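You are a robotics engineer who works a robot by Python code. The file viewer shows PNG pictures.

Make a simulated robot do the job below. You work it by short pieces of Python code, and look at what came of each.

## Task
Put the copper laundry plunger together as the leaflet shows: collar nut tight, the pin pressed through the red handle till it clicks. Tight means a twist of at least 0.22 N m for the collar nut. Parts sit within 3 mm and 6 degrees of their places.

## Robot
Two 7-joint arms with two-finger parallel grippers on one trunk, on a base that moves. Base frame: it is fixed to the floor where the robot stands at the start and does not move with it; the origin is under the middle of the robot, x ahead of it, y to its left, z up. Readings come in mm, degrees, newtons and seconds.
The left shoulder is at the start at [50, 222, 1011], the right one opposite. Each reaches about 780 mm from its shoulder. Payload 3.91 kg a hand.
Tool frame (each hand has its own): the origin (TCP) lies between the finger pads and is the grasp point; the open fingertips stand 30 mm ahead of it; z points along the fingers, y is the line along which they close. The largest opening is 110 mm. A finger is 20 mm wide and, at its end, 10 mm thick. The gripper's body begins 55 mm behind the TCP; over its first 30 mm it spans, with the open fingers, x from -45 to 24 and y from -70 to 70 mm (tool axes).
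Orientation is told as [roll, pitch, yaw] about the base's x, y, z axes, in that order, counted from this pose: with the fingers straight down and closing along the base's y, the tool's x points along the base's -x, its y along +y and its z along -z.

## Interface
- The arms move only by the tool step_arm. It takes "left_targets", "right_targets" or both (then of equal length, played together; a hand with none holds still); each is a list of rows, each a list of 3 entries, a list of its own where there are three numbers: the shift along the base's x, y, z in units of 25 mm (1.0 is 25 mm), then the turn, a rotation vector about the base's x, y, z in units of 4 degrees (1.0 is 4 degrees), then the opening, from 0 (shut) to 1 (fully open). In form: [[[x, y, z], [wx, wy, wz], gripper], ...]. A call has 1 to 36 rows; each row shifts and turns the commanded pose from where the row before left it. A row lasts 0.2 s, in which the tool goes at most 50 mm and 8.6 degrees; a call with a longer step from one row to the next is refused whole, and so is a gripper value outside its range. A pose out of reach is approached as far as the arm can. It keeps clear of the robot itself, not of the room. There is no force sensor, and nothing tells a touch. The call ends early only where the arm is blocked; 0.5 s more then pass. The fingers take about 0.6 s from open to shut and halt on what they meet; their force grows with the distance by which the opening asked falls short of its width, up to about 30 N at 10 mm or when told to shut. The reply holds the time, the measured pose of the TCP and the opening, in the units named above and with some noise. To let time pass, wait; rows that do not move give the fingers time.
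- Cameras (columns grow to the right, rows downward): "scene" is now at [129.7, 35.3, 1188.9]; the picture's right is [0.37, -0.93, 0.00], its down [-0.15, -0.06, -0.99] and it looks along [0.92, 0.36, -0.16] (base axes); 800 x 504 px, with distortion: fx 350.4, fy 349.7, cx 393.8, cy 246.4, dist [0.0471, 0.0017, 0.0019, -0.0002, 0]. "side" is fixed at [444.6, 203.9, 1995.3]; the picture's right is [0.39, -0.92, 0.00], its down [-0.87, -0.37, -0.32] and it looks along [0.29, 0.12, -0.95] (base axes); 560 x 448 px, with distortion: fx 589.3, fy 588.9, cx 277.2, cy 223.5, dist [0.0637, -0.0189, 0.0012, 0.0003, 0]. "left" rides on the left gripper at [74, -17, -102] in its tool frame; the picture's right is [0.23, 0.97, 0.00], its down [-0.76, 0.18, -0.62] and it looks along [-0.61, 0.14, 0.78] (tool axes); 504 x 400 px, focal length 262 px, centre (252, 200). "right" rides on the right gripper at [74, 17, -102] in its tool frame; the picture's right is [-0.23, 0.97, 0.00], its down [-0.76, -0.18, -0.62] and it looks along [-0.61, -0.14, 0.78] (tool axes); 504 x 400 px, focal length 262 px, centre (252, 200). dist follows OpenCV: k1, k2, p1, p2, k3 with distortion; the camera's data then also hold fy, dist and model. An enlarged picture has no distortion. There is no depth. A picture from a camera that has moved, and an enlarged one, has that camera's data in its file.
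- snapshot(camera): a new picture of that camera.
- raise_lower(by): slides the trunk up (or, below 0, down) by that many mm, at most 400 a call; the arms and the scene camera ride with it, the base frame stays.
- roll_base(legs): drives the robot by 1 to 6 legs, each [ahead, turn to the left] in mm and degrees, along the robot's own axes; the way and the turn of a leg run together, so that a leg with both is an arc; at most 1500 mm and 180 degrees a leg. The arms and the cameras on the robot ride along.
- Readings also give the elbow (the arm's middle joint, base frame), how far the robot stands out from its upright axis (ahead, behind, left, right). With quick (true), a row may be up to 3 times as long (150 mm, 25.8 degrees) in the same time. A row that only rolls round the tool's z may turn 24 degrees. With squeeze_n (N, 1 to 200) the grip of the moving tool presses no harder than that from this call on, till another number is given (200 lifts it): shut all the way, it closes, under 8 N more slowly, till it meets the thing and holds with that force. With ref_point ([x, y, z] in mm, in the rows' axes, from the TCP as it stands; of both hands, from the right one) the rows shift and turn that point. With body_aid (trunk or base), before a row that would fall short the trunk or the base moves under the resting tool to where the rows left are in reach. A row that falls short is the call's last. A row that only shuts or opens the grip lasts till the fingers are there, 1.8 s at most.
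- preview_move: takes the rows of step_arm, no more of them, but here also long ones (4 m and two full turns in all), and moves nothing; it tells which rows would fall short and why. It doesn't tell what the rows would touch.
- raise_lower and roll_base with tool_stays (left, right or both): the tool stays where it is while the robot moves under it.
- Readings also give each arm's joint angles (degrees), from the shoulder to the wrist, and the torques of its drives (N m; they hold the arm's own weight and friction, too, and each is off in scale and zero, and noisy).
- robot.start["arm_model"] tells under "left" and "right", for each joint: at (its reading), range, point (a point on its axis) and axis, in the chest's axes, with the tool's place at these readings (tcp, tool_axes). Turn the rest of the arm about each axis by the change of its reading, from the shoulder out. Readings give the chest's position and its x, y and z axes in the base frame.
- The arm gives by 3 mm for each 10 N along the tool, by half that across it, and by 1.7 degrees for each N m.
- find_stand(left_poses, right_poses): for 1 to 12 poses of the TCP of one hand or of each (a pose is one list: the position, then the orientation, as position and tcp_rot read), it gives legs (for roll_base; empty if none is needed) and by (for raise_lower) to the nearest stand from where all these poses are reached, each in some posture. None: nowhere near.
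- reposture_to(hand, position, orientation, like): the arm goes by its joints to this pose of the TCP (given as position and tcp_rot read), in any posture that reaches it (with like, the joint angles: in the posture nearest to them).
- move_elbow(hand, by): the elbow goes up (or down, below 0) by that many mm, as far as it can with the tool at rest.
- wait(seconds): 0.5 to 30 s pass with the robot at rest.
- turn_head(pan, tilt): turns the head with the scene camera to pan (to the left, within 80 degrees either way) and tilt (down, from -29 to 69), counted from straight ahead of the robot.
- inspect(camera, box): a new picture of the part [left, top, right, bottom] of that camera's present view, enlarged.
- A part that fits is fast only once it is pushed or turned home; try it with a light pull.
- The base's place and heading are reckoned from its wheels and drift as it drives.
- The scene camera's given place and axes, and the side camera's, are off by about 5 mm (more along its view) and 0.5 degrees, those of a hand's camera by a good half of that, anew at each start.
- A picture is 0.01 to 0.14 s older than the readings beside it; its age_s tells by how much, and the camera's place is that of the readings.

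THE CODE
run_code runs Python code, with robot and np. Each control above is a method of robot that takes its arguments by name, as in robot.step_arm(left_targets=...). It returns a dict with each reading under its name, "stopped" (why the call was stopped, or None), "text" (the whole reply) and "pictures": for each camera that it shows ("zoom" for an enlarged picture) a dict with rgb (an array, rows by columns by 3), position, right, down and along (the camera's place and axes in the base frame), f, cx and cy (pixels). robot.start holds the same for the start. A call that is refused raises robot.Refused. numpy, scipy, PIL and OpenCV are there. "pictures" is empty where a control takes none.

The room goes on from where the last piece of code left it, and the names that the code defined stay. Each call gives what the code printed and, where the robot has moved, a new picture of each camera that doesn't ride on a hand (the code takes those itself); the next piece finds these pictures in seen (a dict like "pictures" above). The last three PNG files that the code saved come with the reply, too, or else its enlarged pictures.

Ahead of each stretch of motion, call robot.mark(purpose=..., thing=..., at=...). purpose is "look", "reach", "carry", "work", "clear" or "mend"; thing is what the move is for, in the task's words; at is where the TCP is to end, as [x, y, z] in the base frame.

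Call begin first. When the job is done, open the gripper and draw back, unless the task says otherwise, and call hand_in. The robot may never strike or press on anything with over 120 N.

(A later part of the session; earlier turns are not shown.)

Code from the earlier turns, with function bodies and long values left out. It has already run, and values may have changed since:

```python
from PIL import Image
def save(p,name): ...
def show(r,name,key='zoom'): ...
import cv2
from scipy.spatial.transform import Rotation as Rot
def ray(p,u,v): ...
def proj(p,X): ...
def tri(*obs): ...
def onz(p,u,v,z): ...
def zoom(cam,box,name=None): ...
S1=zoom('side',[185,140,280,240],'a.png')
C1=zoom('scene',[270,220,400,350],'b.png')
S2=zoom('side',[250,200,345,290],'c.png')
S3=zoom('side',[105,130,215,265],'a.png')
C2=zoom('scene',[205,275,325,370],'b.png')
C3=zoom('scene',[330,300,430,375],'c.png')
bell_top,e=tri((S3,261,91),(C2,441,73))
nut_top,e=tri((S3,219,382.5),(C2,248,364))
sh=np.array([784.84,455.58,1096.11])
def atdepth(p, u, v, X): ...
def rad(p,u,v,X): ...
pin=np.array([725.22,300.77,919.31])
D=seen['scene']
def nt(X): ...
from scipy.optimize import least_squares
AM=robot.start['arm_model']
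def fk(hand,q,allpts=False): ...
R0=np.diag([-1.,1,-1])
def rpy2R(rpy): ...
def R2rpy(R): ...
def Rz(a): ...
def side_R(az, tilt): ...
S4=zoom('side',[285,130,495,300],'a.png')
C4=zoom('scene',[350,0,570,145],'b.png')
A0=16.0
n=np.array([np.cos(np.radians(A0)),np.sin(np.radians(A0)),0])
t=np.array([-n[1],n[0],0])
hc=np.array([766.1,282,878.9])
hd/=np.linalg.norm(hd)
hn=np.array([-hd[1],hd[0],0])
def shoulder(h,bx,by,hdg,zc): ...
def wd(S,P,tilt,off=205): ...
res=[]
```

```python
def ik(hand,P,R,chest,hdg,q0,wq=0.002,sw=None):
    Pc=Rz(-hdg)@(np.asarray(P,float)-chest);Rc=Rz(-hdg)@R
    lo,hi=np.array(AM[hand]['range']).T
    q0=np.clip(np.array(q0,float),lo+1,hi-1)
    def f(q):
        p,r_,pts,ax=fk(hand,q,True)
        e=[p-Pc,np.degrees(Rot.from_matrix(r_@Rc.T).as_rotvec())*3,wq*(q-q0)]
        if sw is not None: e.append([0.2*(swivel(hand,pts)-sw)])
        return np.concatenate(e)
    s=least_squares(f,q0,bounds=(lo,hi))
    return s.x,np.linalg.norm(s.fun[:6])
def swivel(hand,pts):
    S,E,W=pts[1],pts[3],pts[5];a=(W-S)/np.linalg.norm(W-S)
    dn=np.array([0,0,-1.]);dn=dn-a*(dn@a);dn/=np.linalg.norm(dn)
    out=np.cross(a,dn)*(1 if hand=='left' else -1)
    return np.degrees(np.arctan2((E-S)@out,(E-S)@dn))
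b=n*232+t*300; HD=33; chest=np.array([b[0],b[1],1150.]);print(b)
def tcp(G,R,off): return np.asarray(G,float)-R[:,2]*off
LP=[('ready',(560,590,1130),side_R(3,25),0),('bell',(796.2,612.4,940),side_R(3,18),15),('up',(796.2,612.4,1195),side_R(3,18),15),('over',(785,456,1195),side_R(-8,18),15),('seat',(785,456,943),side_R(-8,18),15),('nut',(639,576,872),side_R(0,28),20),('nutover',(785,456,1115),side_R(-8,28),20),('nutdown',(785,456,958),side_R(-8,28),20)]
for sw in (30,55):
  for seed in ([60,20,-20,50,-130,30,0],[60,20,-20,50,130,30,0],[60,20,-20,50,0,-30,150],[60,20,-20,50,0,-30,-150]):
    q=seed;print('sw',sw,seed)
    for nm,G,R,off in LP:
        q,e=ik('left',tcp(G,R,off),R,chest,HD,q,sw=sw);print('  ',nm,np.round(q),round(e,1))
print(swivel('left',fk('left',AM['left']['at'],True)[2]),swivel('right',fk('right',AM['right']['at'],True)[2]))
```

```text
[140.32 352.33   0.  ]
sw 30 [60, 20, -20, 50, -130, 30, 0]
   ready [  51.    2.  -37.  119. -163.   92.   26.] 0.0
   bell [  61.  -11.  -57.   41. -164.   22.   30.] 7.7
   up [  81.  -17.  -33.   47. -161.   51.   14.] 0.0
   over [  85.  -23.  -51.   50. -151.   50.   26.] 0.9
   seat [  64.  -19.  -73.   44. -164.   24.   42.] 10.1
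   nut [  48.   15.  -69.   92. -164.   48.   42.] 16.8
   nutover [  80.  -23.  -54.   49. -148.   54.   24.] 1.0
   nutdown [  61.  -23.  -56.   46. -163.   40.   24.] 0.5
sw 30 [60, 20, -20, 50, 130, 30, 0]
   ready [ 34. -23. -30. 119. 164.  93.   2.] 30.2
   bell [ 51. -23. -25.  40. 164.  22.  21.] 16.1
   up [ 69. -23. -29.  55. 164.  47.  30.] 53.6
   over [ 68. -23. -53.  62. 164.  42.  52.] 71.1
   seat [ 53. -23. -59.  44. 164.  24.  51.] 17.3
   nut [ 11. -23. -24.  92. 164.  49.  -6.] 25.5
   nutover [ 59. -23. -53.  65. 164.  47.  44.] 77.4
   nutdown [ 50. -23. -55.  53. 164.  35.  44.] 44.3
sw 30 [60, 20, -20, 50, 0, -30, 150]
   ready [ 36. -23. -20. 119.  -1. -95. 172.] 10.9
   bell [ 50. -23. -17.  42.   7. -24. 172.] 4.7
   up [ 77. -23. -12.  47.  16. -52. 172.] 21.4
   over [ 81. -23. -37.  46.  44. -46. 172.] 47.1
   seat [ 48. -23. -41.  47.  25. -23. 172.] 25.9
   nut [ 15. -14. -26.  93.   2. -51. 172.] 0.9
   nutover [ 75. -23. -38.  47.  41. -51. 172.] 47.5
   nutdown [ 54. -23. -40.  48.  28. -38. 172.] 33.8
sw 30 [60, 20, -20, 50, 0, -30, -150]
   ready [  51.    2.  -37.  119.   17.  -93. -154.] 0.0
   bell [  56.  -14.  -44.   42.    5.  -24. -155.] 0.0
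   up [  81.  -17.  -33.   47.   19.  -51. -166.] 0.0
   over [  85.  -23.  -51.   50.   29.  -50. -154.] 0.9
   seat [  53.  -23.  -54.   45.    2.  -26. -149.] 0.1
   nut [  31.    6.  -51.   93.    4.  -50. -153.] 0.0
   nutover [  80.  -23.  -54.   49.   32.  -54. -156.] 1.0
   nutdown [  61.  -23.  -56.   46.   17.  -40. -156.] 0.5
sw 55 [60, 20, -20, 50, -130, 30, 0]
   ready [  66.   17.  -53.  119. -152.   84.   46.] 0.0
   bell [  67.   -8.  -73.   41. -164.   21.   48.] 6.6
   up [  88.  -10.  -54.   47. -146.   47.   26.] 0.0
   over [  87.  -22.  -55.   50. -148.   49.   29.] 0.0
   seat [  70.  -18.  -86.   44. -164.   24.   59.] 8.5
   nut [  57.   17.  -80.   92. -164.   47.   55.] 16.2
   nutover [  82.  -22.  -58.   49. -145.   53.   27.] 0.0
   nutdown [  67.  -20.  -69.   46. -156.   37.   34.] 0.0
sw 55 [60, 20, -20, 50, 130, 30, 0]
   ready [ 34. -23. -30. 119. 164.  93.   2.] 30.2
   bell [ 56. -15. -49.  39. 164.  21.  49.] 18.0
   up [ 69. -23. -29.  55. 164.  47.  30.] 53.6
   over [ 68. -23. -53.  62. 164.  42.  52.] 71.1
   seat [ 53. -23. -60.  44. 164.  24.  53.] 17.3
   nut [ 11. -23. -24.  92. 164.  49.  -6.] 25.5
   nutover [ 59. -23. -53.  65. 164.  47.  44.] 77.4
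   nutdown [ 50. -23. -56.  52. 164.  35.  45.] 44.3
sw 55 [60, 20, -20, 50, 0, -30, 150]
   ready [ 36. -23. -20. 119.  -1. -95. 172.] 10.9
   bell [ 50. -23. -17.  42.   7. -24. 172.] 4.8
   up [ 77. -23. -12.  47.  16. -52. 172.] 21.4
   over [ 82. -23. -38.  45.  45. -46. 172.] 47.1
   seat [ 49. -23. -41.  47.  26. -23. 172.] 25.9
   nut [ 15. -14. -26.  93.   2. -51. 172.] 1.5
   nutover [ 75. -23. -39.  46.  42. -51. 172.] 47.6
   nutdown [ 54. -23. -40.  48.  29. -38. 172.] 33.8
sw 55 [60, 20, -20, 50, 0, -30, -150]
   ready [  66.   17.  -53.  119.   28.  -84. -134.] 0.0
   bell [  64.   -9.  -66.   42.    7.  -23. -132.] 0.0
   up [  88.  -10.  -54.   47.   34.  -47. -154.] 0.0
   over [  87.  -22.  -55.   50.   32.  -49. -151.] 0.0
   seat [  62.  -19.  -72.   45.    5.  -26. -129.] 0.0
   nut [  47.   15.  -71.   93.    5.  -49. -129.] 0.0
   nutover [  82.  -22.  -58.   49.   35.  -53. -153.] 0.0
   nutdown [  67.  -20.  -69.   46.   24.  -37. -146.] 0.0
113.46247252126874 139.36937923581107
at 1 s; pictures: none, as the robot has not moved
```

```python
def down_R(yaw): return rpy2R([0,0,yaw])
for tt,HD,zc in [(300,33,1150),(270,32,1170),(280,30,1180),(250,33,1170),(300,28,1190)]:
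    b=n*234+t*tt; chest=np.array([b[0],b[1],zc]);print('stand',tt,HD,zc,b)
    SL=shoulder('left',b[0],b[1],HD,zc);SR=shoulder('right',b[0],b[1],HD,zc)
    azs=wd(SL,sh,20)[1];azb=wd(SL,bell_top,20)[1]
    q=[60,0,-60,50,10,-30,-140]
    for nm,G,R,off in [('bell',(796.2,612.4,940),side_R(azb,20),15),('over',(785,456,1195),side_R(azs,20),15),('seat',(785,456,943),side_R(azs,20),15),('nutdown',(785,456,958),side_R(azs,28),20)]:
        q,e=ik('left',tcp(G,R,off),R,chest,HD,q,sw=65);print('  L',nm,np.round(q),round(e,1))
    q=[90,10,40,45,40,-90,0]
    for nm,G,R,off in [('spin',(785,456,1100),down_R(0),0),('handle',(704,269,872),side_R(12,55),24),('ins',(785-63*np.cos(1.0),456-63*np.sin(1.0),1069),side_R(57,55),24),('pin',(725,301,910),side_R(20,60),22),('pinover',(785,456,1150),side_R(30,60),22)]:
        q,e=ik('right',tcp(G,R,off),R,chest,HD,q,sw=55);print('  R',nm,np.round(q),round(e,1))
```

```text
stand 300 33 1150 [142.24 352.88   0.  ]
  L bell [  67.   -8.  -75.   43.   12.  -25. -126.] 0.0
  L over [  91.  -20.  -62.   49.   41.  -48. -149.] 0.0
  L seat [  66.  -18.  -80.   46.   12.  -26. -126.] 0.0
  L nutdown [  70.  -19.  -77.   47.   29.  -36. -141.] 0.0
  R spin [  93.   20.  -54.   40.   62. -115.   47.] 0.0
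  R handle [  10.   -2.   26.  126.   -3. -100.  172.] 1.0
  R ins [  51.   27.   -1.  101.   45. -115.  172.] 3.6
  R pin [  22.    5.   21.  119.    2. -111.  172.] 0.9
  R pinover [  79.  -16.   29.   79.  -38. -115.  155.] 2.7
stand 270 32 1170 [150.51 324.04   0.  ]
  L bell [  65.   -4.  -75.   45.    7.  -25. -122.] 0.0
  L over [  88.  -13.  -64.   58.   37.  -50. -144.] 0.0
  L seat [  64.  -12.  -80.   51.    7.  -28. -121.] 0.0
  L nutdown [  68.  -12.  -77.   53.   25.  -37. -136.] 0.0
  R spin [  92.   14.  -54.   35.   59. -112.   47.] 0.0
  R handle [  9.  -8.  22. 124.  -9. -94. 172.] 1.2
  R ins [  50.   21.   -2.  100.   38. -114.  172.] 0.9
  R pin [  21.   -1.   17.  117.   -4. -107.  172.] 1.0
  R pinover [  74.  -15.   19.   78.  -27. -115.  165.] 3.1
stand 280 30 1180 [147.76 333.65   0.  ]
  L bell [  64.   -2.  -75.   47.    5.  -25. -119.] 0.0
  L over [  86.  -11.  -64.   61.   35.  -50. -143.] 0.0
  L seat [  63.  -11.  -80.   51.    4.  -27. -119.] 0.0
  L nutdown [  67.  -11.  -78.   54.   23.  -36. -135.] 0.0
  R spin [  92.   12.  -54.   32.   59. -110.   45.] 0.0
  R handle [  9.  -8.  21. 122.  -7. -92. 172.] 1.2
  R ins [  50.   22.   -5.   99.   40. -111.  172.] 0.9
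  R pin [  20.   -1.   16.  115.   -3. -104.  172.] 1.0
  R pinover [  71.  -12.   13.   77.  -20. -115.  169.] 3.8
stand 250 33 1170 [156.03 304.81   0.  ]
  L bell [  65.   -3.  -74.   45.    7.  -24. -122.] 0.0
  L over [  87.  -11.  -64.   60.   36.  -51. -143.] 0.0
  L seat [  64.  -10.  -80.   53.    6.  -29. -120.] 0.0
  L nutdown [  67.  -11.  -77.   55.   24.  -37. -135.] 0.0
  R spin [  93.   13.  -54.   33.   59. -111.   48.] 0.0
  R handle [ 10. -12.  21. 125. -12. -94. 172.] 1.3
  R ins [  50.   18.   -2.  101.   35. -115.  172.] 1.7
  R pin [  21.   -4.   16.  118.   -8. -107.  172.] 1.0
  R pinover [  73.  -14.   16.   77.  -26. -115.  168.] 3.1
stand 300 28 1190 [142.24 352.88   0.  ]
  L bell [  63.   -1.  -75.   47.    2.  -24. -117.] 0.0
  L over [  85.  -10.  -65.   61.   35.  -49. -142.] 0.0
  L seat [  62.  -11.  -81.   49.    3.  -25. -117.] 0.0
  L nutdown [  66.  -11.  -78.   52.   23.  -34. -135.] 0.0
  R spin [  91.   11.  -54.   31.   58. -109.   43.] 0.0
  R handle [  9.  -5.  21. 119.  -4. -90. 172.] 1.2
  R ins [  49.   25.   -8.   98.   45. -107.  172.] 0.9
  R pin [  20.    2.   15.  113.    0. -102.  172.] 1.0
  R pinover [  69.   -7.    8.   78.  -11. -115.  172.] 4.3
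at 1 s; pictures: none, as the robot has not moved
```

```python
tt,HD,zc=280,30,1185
b=n*234+t*tt; chest=np.array([b[0],b[1],zc]);print(b)
for sw in (75,100):
    q=[90,10,-40,45,60,-90,0]
    for nm,G,R,off in [('wait',(620,250,1170),down_R(-150),0),('spin',(785,456,1100),down_R(0),0),('handle',(704,269,872),side_R(12,55),24),('ins',(785-63*np.cos(1.0),456-63*np.sin(1.0),1069),side_R(57,55),24),('ins106',(785-63*np.cos(1.85),456-63*np.sin(1.85),1069),side_R(106,55),24),('pin',(725,301,910),side_R(20,60),22),('pinover',(785,456,1150),side_R(30,60),22)]:
        q,e=ik('right',tcp(G,R,off),R,chest,HD,q,sw=sw);print('  R',nm,np.round(q),round(e,1))
        if nm=='wait': q[6]=0
        if nm=='spin': q[6]=100
print(np.degrees(np.arctan2(b[1],b[0])),np.linalg.norm(b))
import inspect as _i
print([m for m in dir(robot) if not m.startswith('_')])
```

```text
[147.76 333.65   0.  ]
  R wait [ 108.   66.  -77.  109.  108. -115. -132.] 0.0
  R spin [  96.   15.  -74.   33.   79. -104.   48.] 0.0
  R handle [  97.   72. -147.  122.  164.   49.  129.] 71.4
  R ins [ 137.   46. -147.   95.  129.  -36.  172.] 17.6
  R ins106 [ 89.  42. -73.  49. 111. -88. 114.] 0.0
  R pin [ 115.   65. -147.   96.  129.  -22.  172.] 95.4
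  R pinover [ 132.   24. -147.   61.  151.  -58.  172.] 69.2
  R wait [ 149.   62. -128.  109.  119.  -98. -140.] 0.0
  R spin [ 103.   15. -100.   33.  103.  -97.   48.] 0.0
  R handle [  97.   72. -147.  122.  164.   49.  129.] 71.4
  R ins [ 137.   46. -147.   95.  129.  -37.  172.] 17.6
  R ins106 [ 103.   42. -105.   49.  135.  -80.  108.] 0.0
  R pin [ 115.   65. -147.   96.  129.  -22.  172.] 95.4
  R pinover [ 132.   24. -147.   61.  151.  -58.  172.] 69.2
66.11401383139514 364.90546721034474
['Refused', 'start']
at 1 s; pictures: none, as the robot has not moved
```

```python
def ik_all(hand,P,R,chest,hdg,sws=range(-20,150,15)):
    out=[]
    lo,hi=np.array(AM[hand]['range']).T
    Pc=Rz(-hdg)@(np.asarray(P,float)-chest);Rc=Rz(-hdg)@R
    for sw in sws:
        for q0 in ([60,20,-30,80,30,-70,100],[60,20,-30,80,-140,70,0],[60,20,-30,80,30,-70,-100],[110,30,-100,80,120,-70,60],[110,30,-100,80,-60,70,-100]):
            def f(q):
                p,r_,pts,ax=fk(hand,q,True)
                return np.concatenate([p-Pc,np.degrees(Rot.from_matrix(r_@Rc.T).as_rotvec())*3,[3*(swivel(hand,pts)-sw)]])
            s=least_squares(f,q0,bounds=(lo,hi),max_nfev=40)
            if s.cost<0.05 and not any(np.abs(s.x-o[1]).max()<2 for o in out): out.append((sw,s.x,np.min(np.minimum(s.x-lo,hi-s.x))))
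    return out
import time;t0=time.time()
for nm,G,R,off in [('handle',(704,269,872),side_R(12,55),24),('ins75',(785-63*np.cos(1.3),456-63*np.sin(1.3),1069),side_R(75,55),24),('pin',(725,301,910),side_R(40,60),22),('pinover',(785,456,1150),side_R(60,60),22)]:
    print(nm)
    for sw,q,mg in ik_all('right',tcp(G,R,off),R,chest,HD,range(0,130,25)): print('   ',sw,np.round(q),round(mg))
print(time.time()-t0)
```

```text
handle
    25 [   2.   23.    2.  121.   10.  -90. -155.] 17
    50 [   4.   44.  -12.  121. -159.   84.   46.] 5
    50 [   4.   44.  -12.  121.   21.  -84. -134.] 23
    75 [  19.   64.  -37.  121. -151.   75.   66.] 13
    75 [  19.   64.  -37.  121.   29.  -75. -114.] 23
    100 [  74.   72. -101.  121. -146.   63.   86.] 18
    100 [  74.   72. -101.  121.   34.  -63.  -94.] 23
ins75
    25 [  54.   30.   -9.   87.   57. -106.  155.] 9
    25 [  54.   30.   -9.   87. -123.  106.  -25.] 9
    50 [ 61.  45. -32.  87.  76. -90. 162.] 10
    50 [  61.   45.  -32.   87. -104.   90.  -18.] 25
    75 [ 82.  57. -67.  87.  94. -72. 164.] 8
    75 [ 82.  57. -67.  87. -86.  72. -16.] 43
    100 [ 113.   57. -112.   87.  114.  -55.  159.] 13
    100 [ 113.   57. -112.   87.  -66.   55.  -21.] 35
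    125 [ 134.   46. -147.   87.  142.  -41.  145.] 0
    125 [ 134.   46. -147.   87.  -38.   41.  -35.] 0
pin
    0 [  19.    6.   18.  112.   15. -105.  158.] 10
    25 [  15.   26.    5.  112. -148.   97.   -2.] 16
    50 [  17.   47.  -11.  112. -134.   84.   14.] 30
    50 [  17.   47.  -11.  112.   46.  -84. -166.] 6
    75 [  32.   66.  -38.  112. -124.   67.   28.] 32
    75 [  32.   66.  -38.  112.   56.  -67. -152.] 20
    100 [  88.   73. -106.  112. -117.   49.   40.] 32
    100 [  88.   73. -106.  112.   63.  -49. -140.] 32
pinover
    25 [  74.   19.  -19.   72.   45. -110.  171.] 1
    25 [  74.   19.  -19.   72. -135.  110.   -9.] 5
    50 [  82.   32.  -43.   72. -113.   97.    0.] 18
    75 [ 97.  39. -73.  72. -93.  83.   3.] 32
    100 [ 116.   40. -105.   72.  -72.   68.    1.] 42
    125 [ 132.   32. -135.   72.  -48.   55.   -7.] 12
6.296503305435181
at 1 s; pictures: none, as the robot has not moved
```

```python
def brief(r,keys=('time','left_position','left_tcp_rot','left_opening','left_joint angles','right_position','right_tcp_rot','right_opening','right_joint angles','robot x, y, heading','chest position','stands out')):
    global last
    last=r
    print('stopped:',r.get('stopped'))
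    for k in keys:
        if k in r: print(' ',k,r[k])
chest0=np.array([0.5,0,1185.])
def to0(P): return Rz(-30)@(np.asarray(P,float)-np.array([147.8,333.6,0]))
PR=to0((670,270,1190));RR=Rz(-30)@down_R(-35)
PL=to0((640,600,1075));RL=Rz(-30)@side_R(2,22)
qR,e=ik('right',PR,RR,chest0,0,[110,40,-90,80,-80,100,-150],sw=95);print(np.round(qR),e)
qL,e=ik('left',PL,RL,chest0,0,[66,17,-53,100,28,-70,-134],sw=65);print(np.round(qL),e)
print(PR,R2rpy(RR),PL,R2rpy(RL))
robot.mark(purpose='reach',thing='copper bell',at=[640,600,1075])
r=robot.raise_lower(by=174);brief(r)
```

```text
[ 133.   57. -111.   94.  -66.  104.  -80.] 0.00014191961975944833
[  65.   24.  -67.  105.   19.  -59. -127.] 4.593103352891203e-05
[ 420.44 -316.18 1190.  ] [  0.   0. -65.] [ 559.46  -15.39 1075.  ] [  0.  68. 152.]
stopped: None
  time 4.1
  left_position [273.4, 296.3, 1364.0]
  left_tcp_rot [0.0, 0.0, -0.1]
  left_opening 110.0
  left_joint angles [4.9, 138.9, 34.3, 91.1, -33.0, 115.2, -151.1]
  right_position [335.3, 65.5, 1378.9]
  right_tcp_rot [0.0, 0.0, 0.0]
  right_opening 110.3
  right_joint angles [148.7, -10.0, -102.4, 44.1, 148.3, -115.2, 61.4]
  robot x, y, heading [-1.8, 0.8, -0.1]
  chest position [-0.8, -0.1, 1184.0]
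  stands out [381.0, 293.0, 483.0, 293.0]
at 4 s; pictures: scene, side
```

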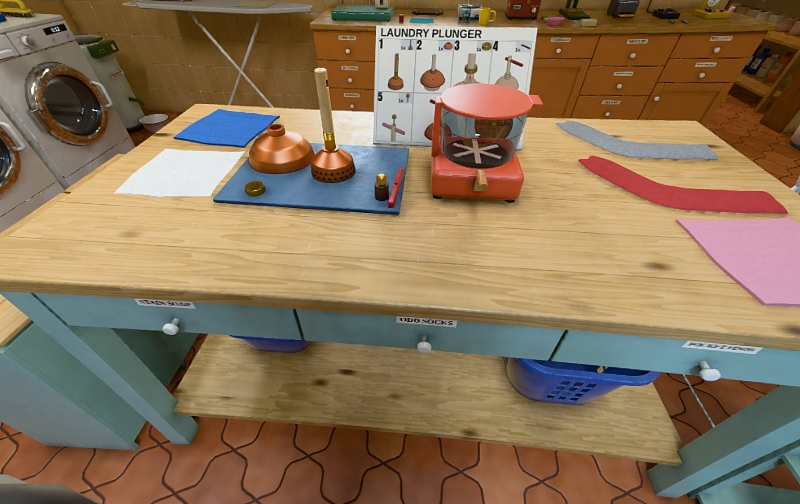

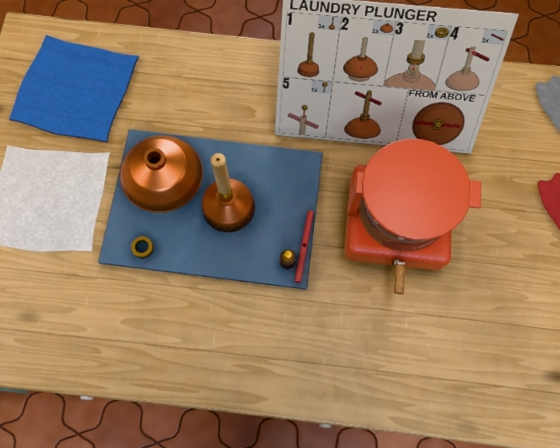

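```python
D2=seen['scene']
for a_,b_ in [((149,384),(174,411)),((720,437),(678,464))]:
    X,e=tri((D,*a_),(D2,*b_));print(nt(X),e)
RR=Rz(-30)@down_R(85)
qR,e=ik('right',PR,RR,chest0,0,[133,57,-111,94,-66,104,160],sw=90);print(np.round(qR),e,R2rpy(RR))
robot.mark(purpose='reach',thing='plunger shaft (waiting pose of the right hand)',at=[670,270,1190])
try:
    r=robot.reposture_to(hand='right',position=PR.tolist(),orientation=R2rpy(RR).tolist(),like=qR.tolist());brief(r)
except robot.Refused as ex: print('refused',ex)
```

```text
[554.28 731.53 167.71] [0.46, 0.46]
[ 512.01 -680.01  290.  ] [0.41, 0.41]
[ 127.   58. -102.   94.  -69.  108.  162.] 2.2208962578420056e-05 [ 0.  0. 55.]
stopped: None
  time 9.9
  left_position [273.3, 296.2, 1364.5]
  left_tcp_rot [0.0, 0.0, -0.1]
  left_opening 110.0
  left_joint angles [5.0, 138.8, 34.3, 91.4, -33.0, 115.0, -151.0]
  right_position [421.2, -317.5, 1188.9]
  right_tcp_rot [-0.1, 0.1, 54.9]
  right_opening 110.3
  right_joint angles [132.1, 57.4, -109.9, 94.1, -67.0, 104.7, 160.9]
  robot x, y, heading [-1.8, 0.8, -0.1]
  chest position [0.3, 1.1, 1186.4]
  stands out [484.0, 293.0, 484.0, 531.0]
at 10 s; pictures: scene, side
```

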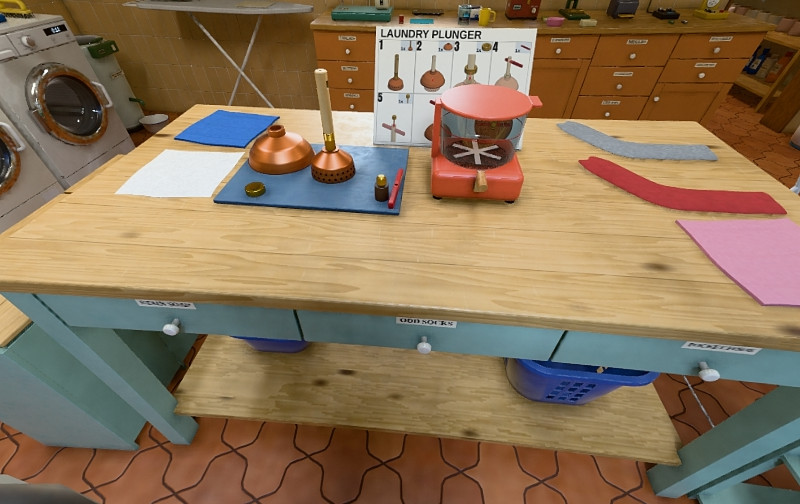

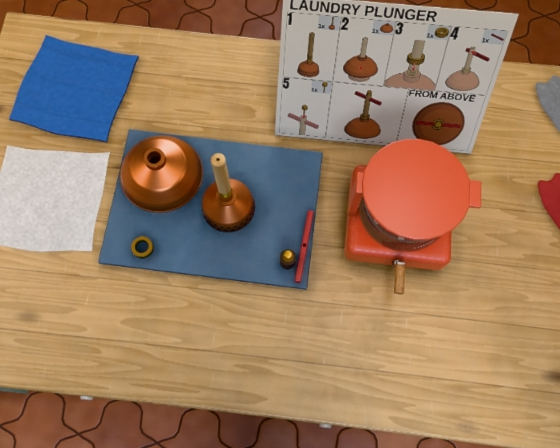

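```python
D3=seen['scene']
for z in (150,170,200,250): print(z,nt(onz(D,430,407,z))[0],nt(onz(D3,430,437,z))[0])
robot.mark(purpose='reach',thing='copper bell',at=[640,600,1075])
try:
    r=robot.reposture_to(hand='left',position=PL.tolist(),orientation=R2rpy(RL).tolist(),like=qL.tolist());brief(r)
except robot.Refused as ex: print('refused',ex)
Z=zoom('scene',[330,390,530,470],'a.png')
```

```text
150 564.6687452378471 553.289534177018
170 555.7365610722176 545.8991204673035
200 542.338284823773 534.813499902732
250 520.0078244096991 516.3374656284462
stopped: None
  time 14.4
  left_position [560.1, -15.8, 1076.2]
  left_tcp_rot [-0.6, 67.9, 151.6]
  left_opening 110.0
  left_joint angles [66.9, 25.0, -70.1, 104.9, 19.7, -57.9, -124.6]
  right_position [421.2, -317.4, 1189.2]
  right_tcp_rot [-0.1, 0.1, 54.9]
  right_opening 110.3
  right_joint angles [132.2, 57.4, -109.9, 94.1, -66.9, 104.8, 160.8]
  robot x, y, heading [-1.8, 0.8, -0.1]
  chest position [1.1, 0.0, 1185.7]
  stands out [618.0, 293.0, 394.0, 531.0]
at 14 s; pictures: scene, side, a.png
```

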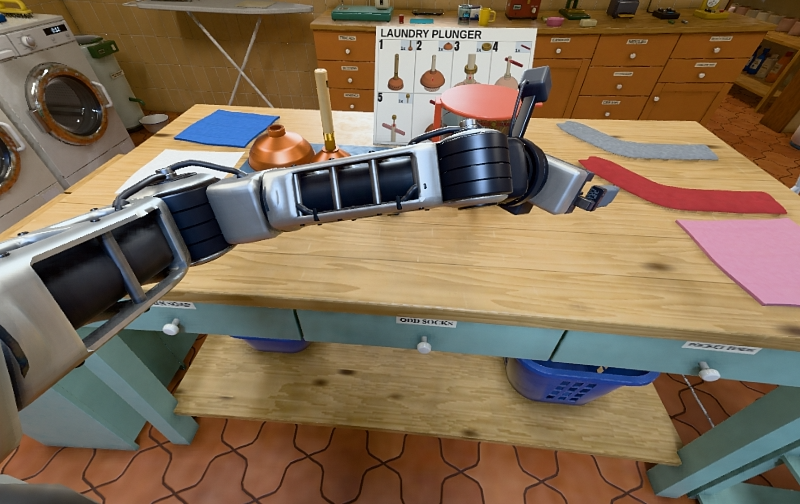

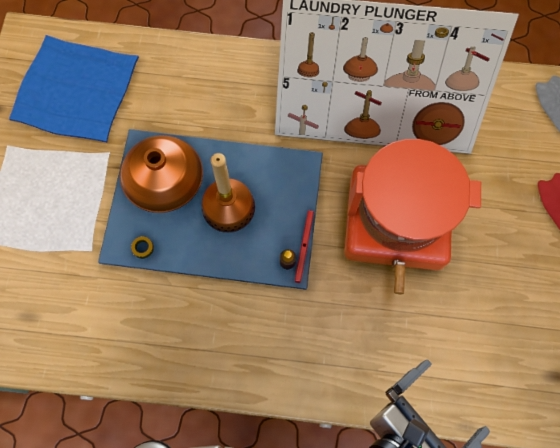

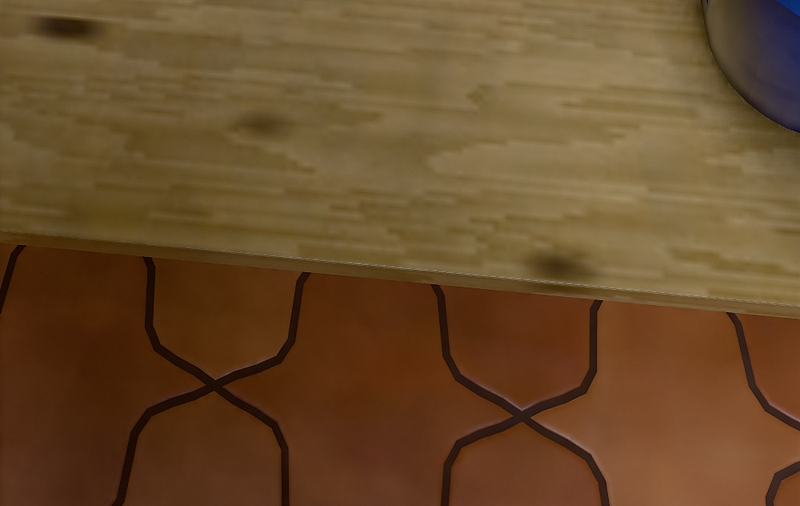

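```python
print(nt(onz(Z,400,268,168)))
robot.mark(purpose='reach',thing='copper bell',at=[640,600,1075])
r=robot.roll_base(legs=[[0,65.9],[365,0],[0,-35.8]]);brief(r);print(r['text'][:400])
r=robot.turn_head(pan=-22,tilt=30);brief(r)
```

```text
[557.23 -71.04 168.  ]
stopped: None
  time 21.5
  left_position [617.1, 615.2, 1074.7]
  left_tcp_rot [-0.5, 67.9, -176.5]
  left_opening 110.0
  left_joint angles [66.9, 25.2, -70.2, 105.1, 19.7, -57.8, -124.4]
  right_position [658.8, 286.5, 1190.1]
  right_tcp_rot [-0.1, 0.0, 86.8]
  right_opening 110.3
  right_joint angles [132.2, 57.4, -109.7, 94.1, -66.9, 104.8, 160.9]
  robot x, y, heading [134.1, 333.3, 31.5]
  chest position [133.6, 333.8, 1186.6]
  stands out [617.0, 293.0, 396.0, 531.0]
time: 21.5
left_position: [617.1, 615.2, 1074.7]
left_tcp_rot: [-0.5, 67.9, -176.5]
left_opening: 110.0
left_joint angles: [66.9, 25.2, -70.2, 105.1, 19.7, -57.8, -124.4]
left_joint torques: [12.79, 0.11, 7.03, 2.55, -0.6, 0.68, -0.03]
left_elbow: [222.3, 776.4, 1083.4]
right_position: [658.8, 286.5, 1190.1]
right_tcp_rot: [-0.1, 0.0, 86.8]
right_opening: 110.3
right_joint angles: [132.2, 57.4, -1
stopped: None
  time 23.0
  left_position [617.2, 614.9, 1074.8]
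  left_tcp_rot [-0.4, 67.9, -176.5]
  left_opening 110.0
  left_joint angles [66.9, 25.2, -70.2, 105.1, 19.7, -57.8, -124.5]
  right_position [658.7, 286.2, 1190.0]
  right_tcp_rot [-0.1, 0.1, 86.7]
  right_opening 110.3
  right_joint angles [132.2, 57.4, -109.7, 94.1, -66.9, 104.8, 160.9]
  robot x, y, heading [134.1, 333.3, 31.5]
  chest position [133.6, 333.8, 1186.6]
  stands out [617.0, 293.0, 396.0, 531.0]
at 23 s; pictures: scene, side
```

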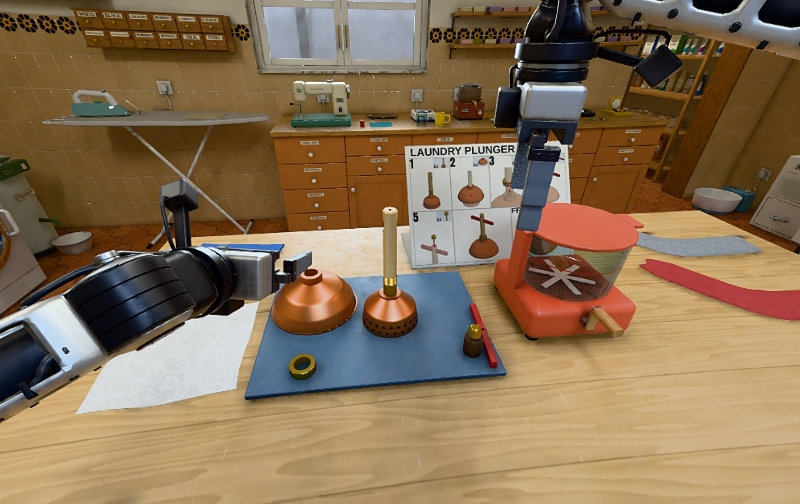

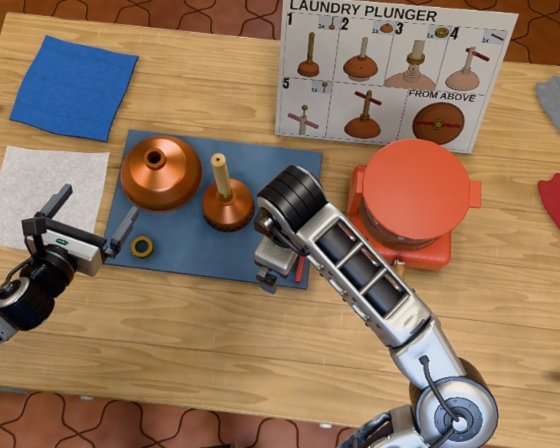

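```python
def snap(cam,name=None):
    global last
    r=robot.snapshot(camera=cam);p=r['pictures'][cam]
    if name: 
        im=np.asarray(p['rgb']).astype(np.uint8)
        Image.fromarray(cv2.resize(im,None,fx=2,fy=2,interpolation=cv2.INTER_CUBIC) if cam in('left','right') else im).save(name)
    return p
L0=snap('left','a.png');Rr0=snap('right','b.png')
E1=zoom('scene',[255,195,515,395],'c.png')
for nm,X in [('shaft',sh),('bell',bell_top),('nut',nut_top),('pin',pin),('handle',hc)]:
    print(nm,proj(L0,X)*2,proj(Rr0,X)*2,proj(E1,X))
```

```text
shaft [964.87  98.92] [384.84 550.21] [427.58  32.9 ]
bell [510.92 244.47] [464.85 517.66] [227.69 192.03]
nut [506.24 530.38] [601.54 415.74] [206.58 418.47]
pin [938.28 474.54] [416.78 186.95] [642.27 330.09]
handle [897.48 449.47] [362.98 161.29] [659.5  336.72]
at 23 s; pictures: a.png, b.png, c.png
```

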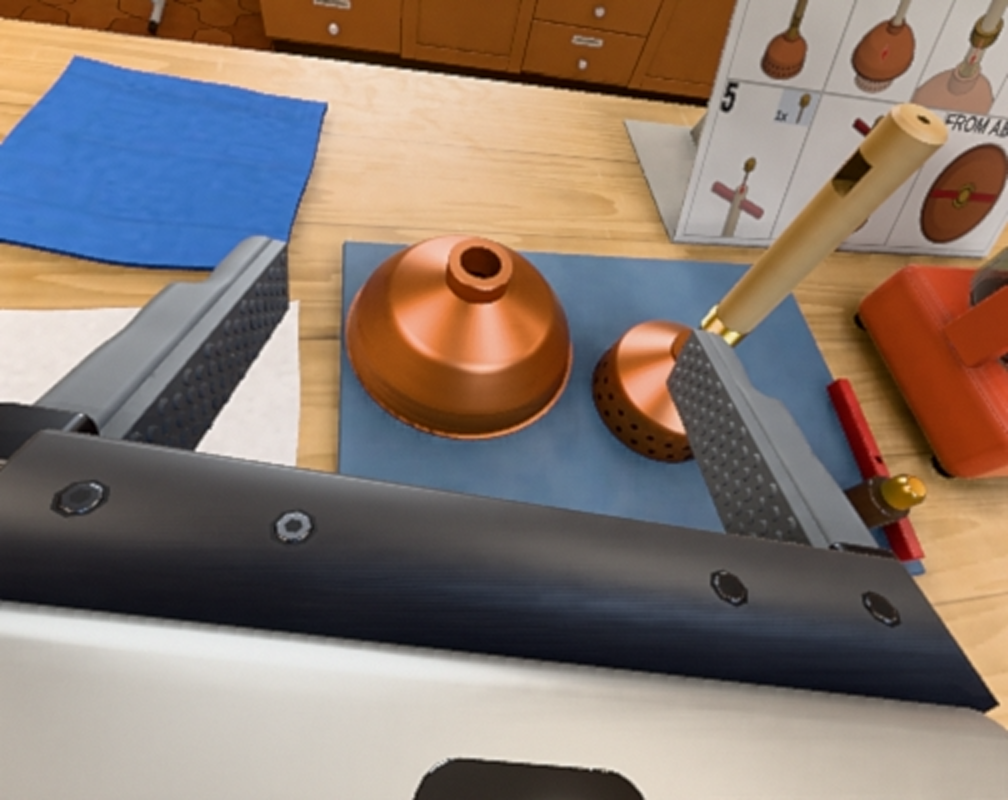

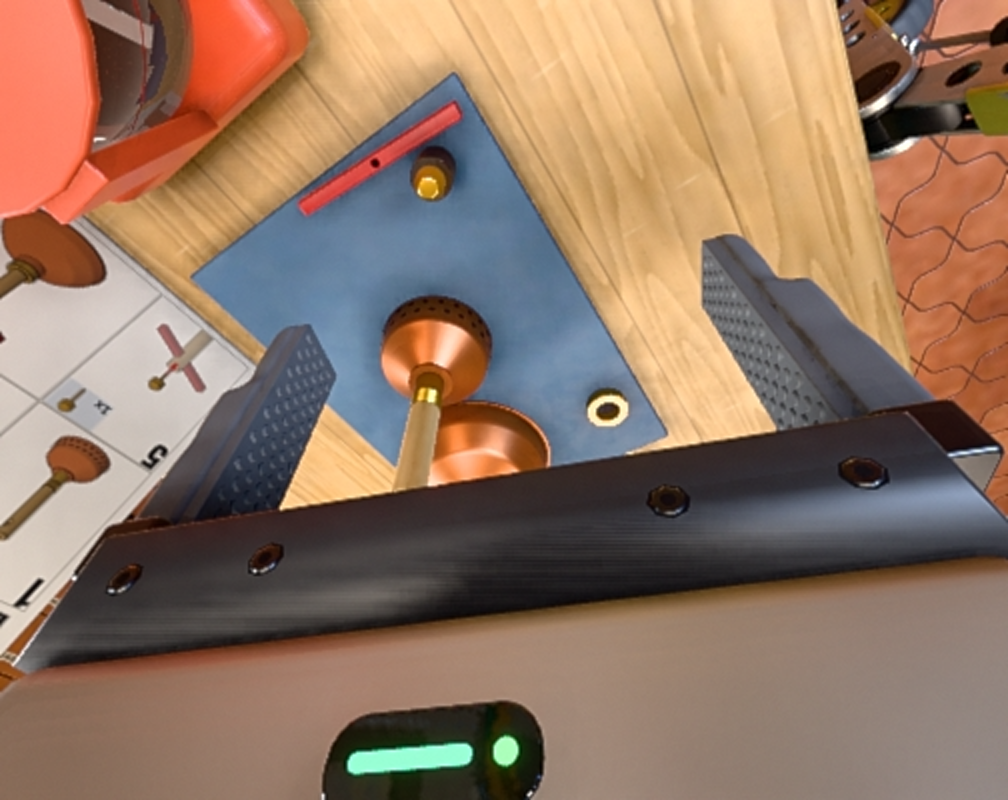

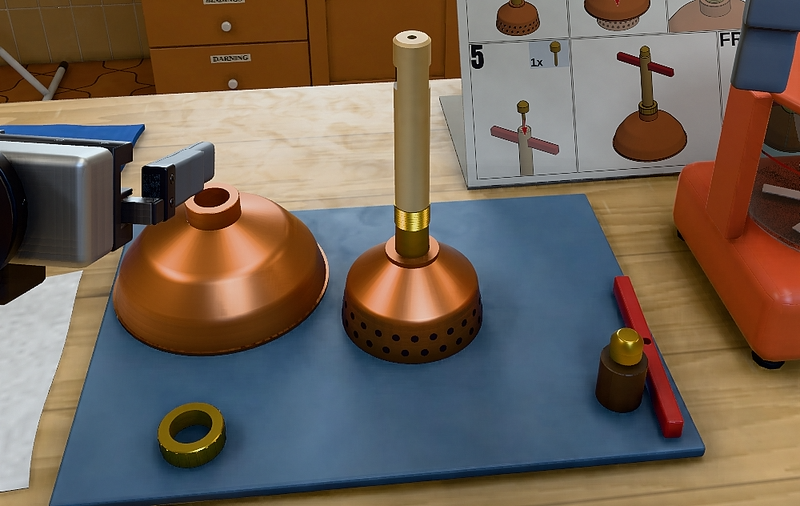

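```python
La=zoom('left',[195,100,295,180],'a.png')
Lb=zoom('left',[400,35,500,115],'b.png')
Lc=zoom('left',[385,180,504,295],'c.png')
print({k:v for k,v in La.items() if k!='rgb'},La['rgb'].shape)
```

```text
{'position': array([ 547.9,  628.1, 1180.5]), 'right': array([ 0.15, -0.97,  0.21]), 'down': array([-0.85, -0.24, -0.47]), 'along': array([ 0.5 , -0.11, -0.86]), 'f': 1307.6, 'cx': 287.0, 'cy': 500.0, 'age_s': 0.046} (400, 504, 3)
at 23 s; pictures: a.png, b.png, c.png
```

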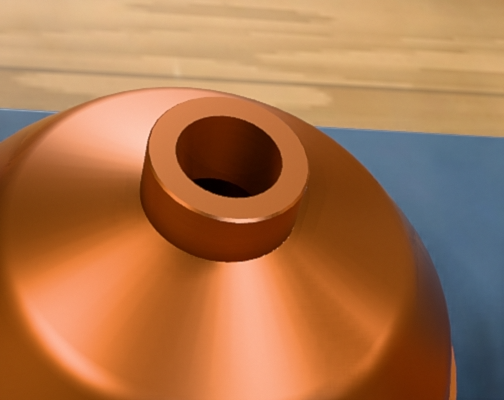

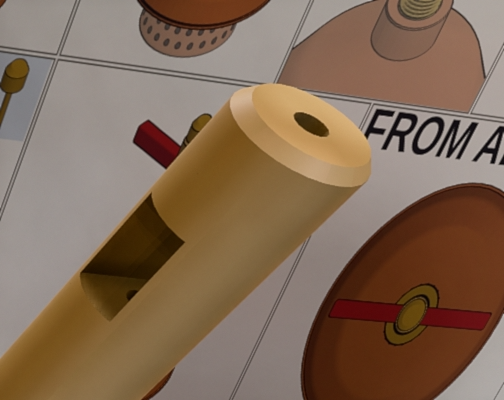

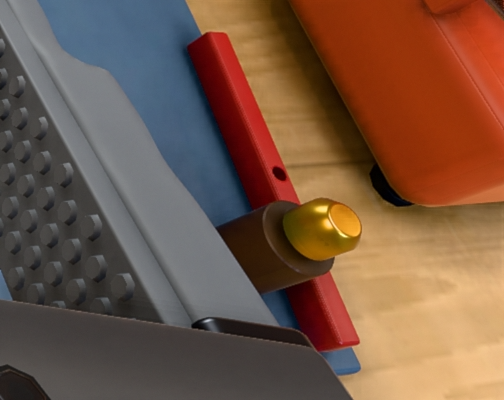

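```python
Ra=zoom('right',[135,30,245,120],'a.png')
Rb=zoom('right',[270,160,370,240],'b.png')
E2=zoom('scene',[430,295,540,385],'c.png')
```

```text
at 23 s; pictures: a.png, b.png, c.png
```

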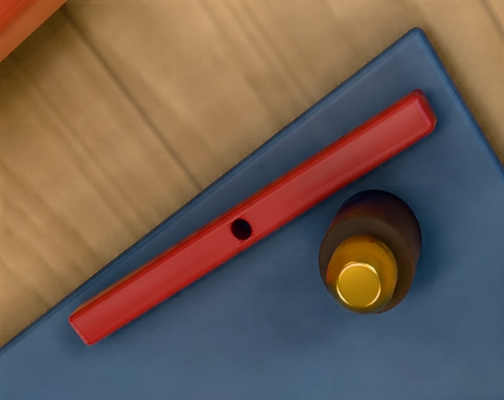

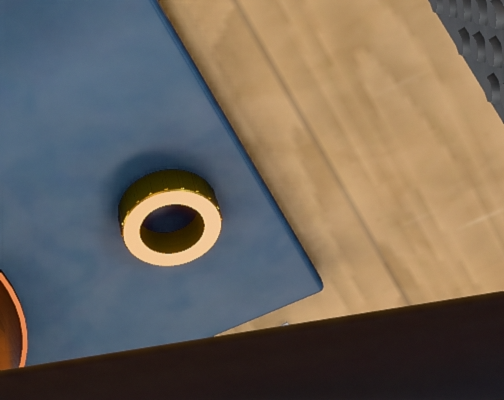

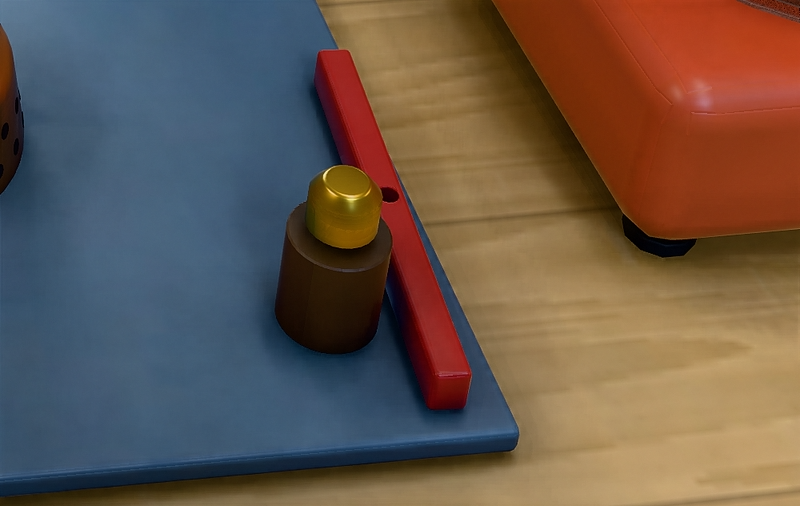

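```python
def zz(cam,box):
    return zoom(cam,box)
Lf1=zz('left',[95,105,179,172]);Lf2=zz('left',[315,150,399,217]);Rf1=zz('right',[110,150,194,217]);Rf2=zz('right',[330,105,414,172])
def toolpose(h,r=None):
    r=r or last
    return np.array(r[h+'_position'],float),rpy2R(r[h+'_tcp_rot'])
def draw(p,pts,col=(0,255,0),r=2):
    im=np.asarray(p['rgb']).astype(np.uint8).copy()
    for X in pts:
        u,v=proj(p,X);cv2.circle(im,(int(round(u*16)),int(round(v*16))),r*16,col,1,cv2.LINE_AA,4)
    return im
ims=[]
for h,ps in (('left',(Lf1,Lf2)),('right',(Rf1,Rf2))):
    P,R=toolpose(h)
    pts=[P+R@np.array([x,y,30]) for x in(-10,10) for y in (-55,55,-65,65)]
    ims.append(np.hstack([draw(p,pts) for p in ps]))
    for p in ps: print(h,np.round(proj(p,np.array(pts)),1).tolist())
Image.fromarray(ims[0]).save('a.png');Image.fromarray(ims[1]).save('b.png')
```

```text
left [[365.7, 285.5], [1438.2, 499.0], [257.0, 263.8], [1525.7, 516.5], [367.0, 86.3], [1524.8, 337.3], [248.5, 60.6], [1618.5, 357.6]]
left [[-947.8, 16.8], [124.7, 230.3], [-1056.5, -4.9], [212.2, 247.8], [-946.5, -182.4], [211.3, 68.6], [-1065.0, -208.1], [305.0, 88.9]]
right [[353.9, 252.4], [1426.7, 43.1], [266.4, 269.5], [1535.4, 21.8], [267.9, 92.4], [1426.2, -153.7], [174.2, 112.3], [1544.7, -178.9]]
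right [[-959.5, 521.1], [113.3, 311.8], [-1047.0, 538.2], [222.0, 290.5], [-1045.5, 361.1], [112.8, 115.0], [-1139.2, 381.0], [231.3, 89.8]]
at 23 s; pictures: a.png, b.png
```

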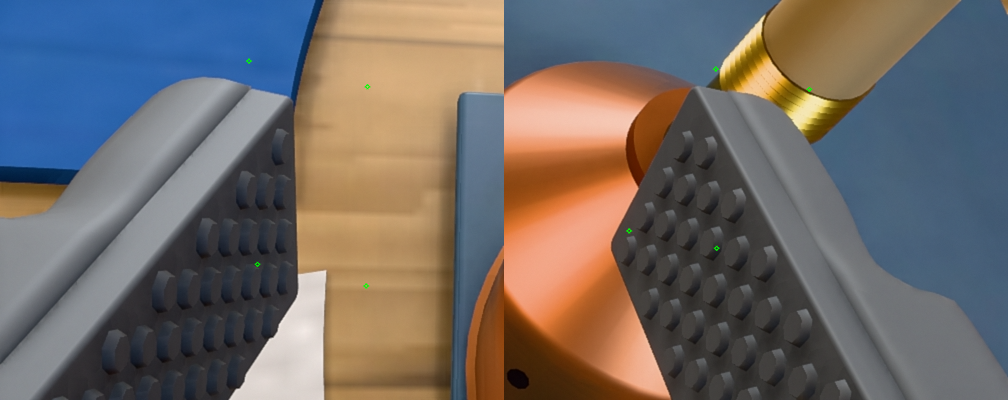

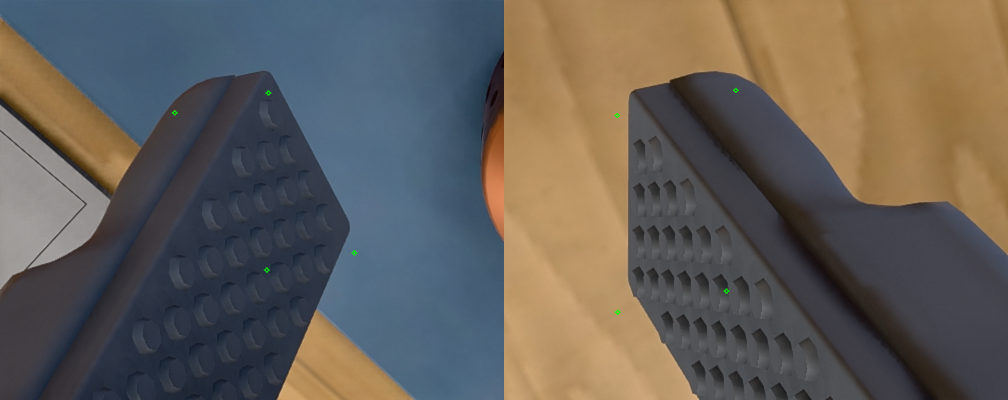

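```python
def camR(p): 
    R=np.stack([p['right'],p['down'],p['along']],1).astype(float);U,_,V=np.linalg.svd(R);return U@V
def corr(p,e,G=None):
    R=camR(p);o=np.array(p['position'],float)+R@e[:3];R=R@Rot.from_rotvec(np.radians(e[3:6])).as_matrix()
    if G is not None:
        Q=Rz(G[2]);c=np.array([750,450,0.]);o=Q@(o-c)+c+np.array([G[0],G[1],0]);R=Q@R
    q=dict(p);q.update(position=o,right=R[:,0],down=R[:,1],along=R[:,2]);return q
OBS=[] # (pic,cam,old_frame,point,u,v,sigma_mm)
def ob(p,cam,name,u,v,old=False,s=0.35): OBS.append((p,cam,old or cam=='side',name,u,v,s))
ob(S1,'side','shaft',214.5,86);ob(C1,'scene','shaft',359.5,43.5,True)
ob(S2,'side','pin',232.5,268.5);ob(C3,'scene','pin',394,189,True)
ob(S2,'side','hole',314,222);ob(C3,'scene','hole',506,275,True)
ob(S2,'side','hnear',281,403,s=.7);ob(C3,'scene','hnear',463,393,True,s=.7)
ob(S2,'side','hfar',346,53,s=.7);ob(C3,'scene','hfar',541,184,True,s=.7)
ob(S3,'side','bell',261,91,s=.5);ob(C2,'scene','bell',441,73,True)
ob(S3,'side','nut',219,382.5,s=.5);ob(C2,'scene','nut',248,364,True)
ob(E1,'scene','shaft',411.5,36.5,s=.5);ob(E1,'scene','bell',212,196.5,s=.6);ob(E1,'scene','nut',190.5,426,s=.6)
ob(E2,'scene','pin',346.5,180.5);ob(E2,'scene','hole',389,194);ob(E2,'scene','hnear',453,374,s=.7);ob(E2,'scene','hfar',334,50,s=.7)
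ob(La,'left','bell',229,156);ob(Lb,'left','shaft',311,124);ob(Lc,'left','pin',345,219);ob(Lc,'left','hole',279.5,173.5);ob(Lc,'left','hfar',216,33,s=.7)
ob(Ra,'right','pin',359,285);ob(Ra,'right','hole',241,229);ob(Ra,'right','hnear',428,111,s=.7);ob(Ra,'right','hfar',79,332,s=.7);ob(Rb,'right','nut',172,228.5)
FOBS=[]
PL_,RL_=toolpose('left');PR_,RR_=toolpose('right')
for p,h,P,R,x,sy,u,v in [(Lf1,'left',PL_,RL_,1,-1,294,96),(Lf1,'left',PL_,RL_,-1,-1,298,292),(Lf2,'left',PL_,RL_,1,1,189,86),(Lf2,'left',PL_,RL_,-1,1,106,245),
    (Rf1,'right',PR_,RR_,1,-1,270,70),(Rf1,'right',PR_,RR_,-1,-1,351,229),(Rf2,'right',PR_,RR_,1,1,125,90),(Rf2,'right',PR_,RR_,-1,1,125,287)]:
    FOBS.append((p,h,P,R,x,sy,u,v))
PT={'shaft':sh,'pin':pin,'hole':hc,'hnear':np.array([693.4,266.3,878.3]),'hfar':np.array([837.5,297,878.4]),'bell':bell_top,'nut':nut_top}
CAMS=['left','right','scene','side'];CE={c:np.zeros(6) for c in CAMS};GW=np.zeros(3);FD=np.array([0,0.6,0.])
EXTRA=[]
def rayres(q,X,u,v):
    o,d=ray(q,u,v);w=X-o;e=w-d*(w@d);return np.array([e@q['right'],e@q['down'],e@q['along']])
def adjust(verbose=True):
    global GW,FD
    names=list(PT)
    x0=np.concatenate([CE[c] for c in CAMS]+[GW,FD]+[PT[k] for k in names])
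    def un(x): return {c:x[6*i:6*i+6] for i,c in enumerate(CAMS)},x[24:27],x[27:30],{k:x[30+3*i:33+3*i] for i,k in enumerate(names)}
    def f(x):
        ce,g,fd,pt=un(x);r=[]
        for p,c,old,nm,u,v,s in OBS: r.append(rayres(corr(p,ce[c],g if old else None),pt[nm],u,v)/s)
        for p,h,P,R,sx,sy,u,v in FOBS: r.append(rayres(corr(p,ce[h]),P+R@np.array([sx*(10+fd[0]),sy*(55+fd[1]),30+fd[2]]),u,v)/0.3)
        for c in CAMS: r.append(ce[c]/(np.array([2,2,3,.25,.25,.25]) if c in('left','right') else np.array([4,4,6,.4,.4,.4])))
        r.append(g/np.array([30,30,3]));r.append((fd-np.array([0,.6,0]))/np.array([.5,.7,.5]))
        r.append([(pt['hnear'][2]-pt['hfar'][2])/.2,(pt['hnear'][2]-pt['hole'][2])/.4])
        for fn in EXTRA: r.append(fn(ce,g,pt))
        return np.concatenate(r)
    s=least_squares(f,x0,loss='soft_l1',f_scale=2)
    ce,GW,FD,pt=un(s.x);CE.update(ce);PT.update(pt)
    if verbose:
        for c in CAMS: print(c,CE[c])
        print('G',GW,'FD',FD,'cost',round(s.cost,1))
        cov=np.linalg.inv(s.jac.T@s.jac);sd=np.sqrt(np.diag(cov))
        for i,k in enumerate(names): print(k,PT[k],sd[30+3*i:33+3*i])
        print([(o[1],o[3],round(float(np.linalg.norm(s.fun[3*i:3*i+3])*o[6]),1)) for i,o in enumerate(OBS) if np.linalg.norm(s.fun[3*i:3*i+3])*o[6]>0.6])
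def cc(p,cam): return corr(p,CE[cam],GW if cam=='side' else None)
adjust()
```

```text
left [ 3.75 -1.34  4.05  0.21  0.08  0.14]
right [-0.73  2.35 -0.36  0.02  0.11 -0.14]
scene [ 1.12  3.87  0.15 -0.27 -0.08 -0.36]
side [ 0.05 -0.05 -0.23 -0.01  0.04 -0.25]
G [-8.    7.44  0.4 ] FD [-0.26  0.73  0.09] cost 11.3
shaft [ 779.52  465.31 1087.36] [0.83 0.6  1.05]
pin [721.18 308.02 910.21] [0.79 0.77 1.3 ]
hole [762.24 289.09 869.65] [0.94 0.82 1.49]
hnear [688.98 272.96 869.37] [0.94 0.91 1.52]
hfar [833.79 305.18 869.31] [1.17 0.87 1.53]
bell [790.03 623.7  935.57] [1.18 0.66 1.35]
nut [631.31 584.39 867.72] [1.   0.88 1.43]
[]
at 23 s; pictures: none, as the robot has not moved
```

```python
from scipy.spatial.transform import Slerp
GR={'left':1.0,'right':1.0}
def rd(n=1):
    global last
    rs=[robot.snapshot(camera='left') for _ in range(n)]
    return rs
def path_rows(P0,R0_,g0,wps,v=30,w=6,nmin=3,nrows=None,round_=0):
    # wps: list of (P,R,g); eased along the whole polyline, corners optionally rounded
    Ps=[np.asarray(P0,float)]+[np.asarray(x[0],float) for x in wps];Rs=[R0_]+[x[1] for x in wps];gs=[g0]+[x[2] for x in wps]
    seg=[max(np.linalg.norm(Ps[i+1]-Ps[i])/v,np.degrees(Rot.from_matrix(Rs[i+1]@Rs[i].T).magnitude())/w,1e-3) for i in range(len(wps))]
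    T=np.concatenate([[0],np.cumsum(seg)]);N=nrows or max(nmin,int(np.ceil(T[-1]+2)))
    k=np.arange(N)+0.5;vel=np.minimum(1,np.minimum(k,N-k)/2.5);s=np.concatenate([[0],np.cumsum(vel)]);s=s/s[-1]*T[-1];s[-1]=T[-1]
    sl=Slerp(T,Rot.from_matrix(np.array(Rs)));Pa=np.array(Ps)
    def pos(x): return np.array([np.interp(x,T,Pa[:,j]) for j in range(3)])
    def spos(x):
        h=min(round_,x,T[-1]-x)
        return pos(x) if h<=0 else np.mean([pos(x+d) for d in np.linspace(-h,h,9)],0)
    rows=[];Pp=Ps[0];Rp=Rs[0]
    for x in s[1:]:
        P=spos(x);R=sl(min(x,T[-1])).as_matrix()
        rows.append([((P-Pp)/25).tolist(),(np.degrees(Rot.from_matrix(R@Rp.T).as_rotvec())/4).tolist(),float(np.clip(np.interp(x,T,gs),0,1))]);Pp,Rp=P,R
    return rows
def short(r,h):
    global last
    last=r
    print('t',r['time'],'stopped',r['stopped'],h,r[h+'_position'],r[h+'_tcp_rot'],'open',r[h+'_opening'],'\n  q',r[h+'_joint angles'],'\n  tq',r[h+'_joint torques'],'chest',r['chest position'])
def go(h,wps,preview=False,extra={},**kw):
    P,R=toolpose(h);rows=path_rows(P,R,GR[h],wps,**kw)
    if preview:
        print(len(rows),'rows:',robot.preview_move(**{h+'_targets':rows})['text'][:700]);return
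    r=robot.step_arm(**{h+'_targets':rows},**extra);GR[h]=wps[-1][2];short(r,h)
    P,R=toolpose(h);print('  err',P-wps[-1][0],np.degrees(Rot.from_matrix(R@wps[-1][1].T).as_rotvec()))
    return r
Rb_=side_R(5,18);OFFB=18
Gb=np.array([PT['bell'][0],PT['bell'][1],PT['bell'][2]-1.0])
pre=tcp(Gb,Rb_,OFFB)-Rb_[:,2]*42+np.array([0,0,12])
go('left',[(pre,Rb_,0.66),(tcp(Gb,Rb_,OFFB),Rb_,0.66),(tcp(Gb,Rb_,OFFB)+[0,0,250],Rb_,0.66)],preview=True)
robot.mark(purpose='reach',thing='copper bell',at=pre.tolist())
r=go('left',[(pre,Rb_,0.66)]);print(r['text'],r['pictures'].keys())
L1=snap('left','a.png')
```

```text
18 rows: every row is in reach
t 25.2 stopped None left [734.2, 617.5, 963.7] [-0.4, 71.7, -175.4] open 72.5 
  q [60.5, 4.7, -72.5, 62.1, 1.3, -30.8, -119.2] 
  tq [15.74, -2.27, 5.35, 3.3, -0.39, 0.58, -0.01] chest [133.6, 333.8, 1186.6]
  err [ 1.02 -1.22 -1.41] [ 0.1   0.31 -0.02]
time: 25.2
left_position: [734.2, 617.5, 963.7]
left_tcp_rot: [-0.4, 71.7, -175.4]
left_opening: 72.5
left_joint angles: [60.5, 4.7, -72.5, 62.1, 1.3, -30.8, -119.2]
left_joint torques: [15.74, -2.27, 5.35, 3.3, -0.39, 0.58, -0.01]
left_elbow: [280.3, 690.8, 1042.6]
right_position: [658.8, 286.2, 1190.0]
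right_tcp_rot: [-0.1, 0.1, 86.7]
right_opening: 110.3
right_joint angles: [132.2, 57.4, -109.7, 94.1, -66.9, 104.8, 160.9]
right_joint torques: [8.87, -4.32, 5.33, -1.4, 0.0, 0.01, 0.02]
right_elbow: [537.0, 33.5, 1296.5]
left joints allow a turn about the tool's z of: [140.0, -130.0]
trunk travel left (down, up): [-428.0, 55.0]
robot x, y, heading: [134.1, 333.3, 31.5]
stands out: [708.0, 293.0, 298.0, 531.0]
chest position: [133.6, 333.8, 1186.6]
chest axes: [[0.85, 0.5268, 0.0], [-0.5268, 0.85, 0.0], [0.0, 0.0, 1.0]]
head pan, tilt: [-22.1, 29.9] dict_keys([])
at 25 s; pictures: scene, side, a.png
```

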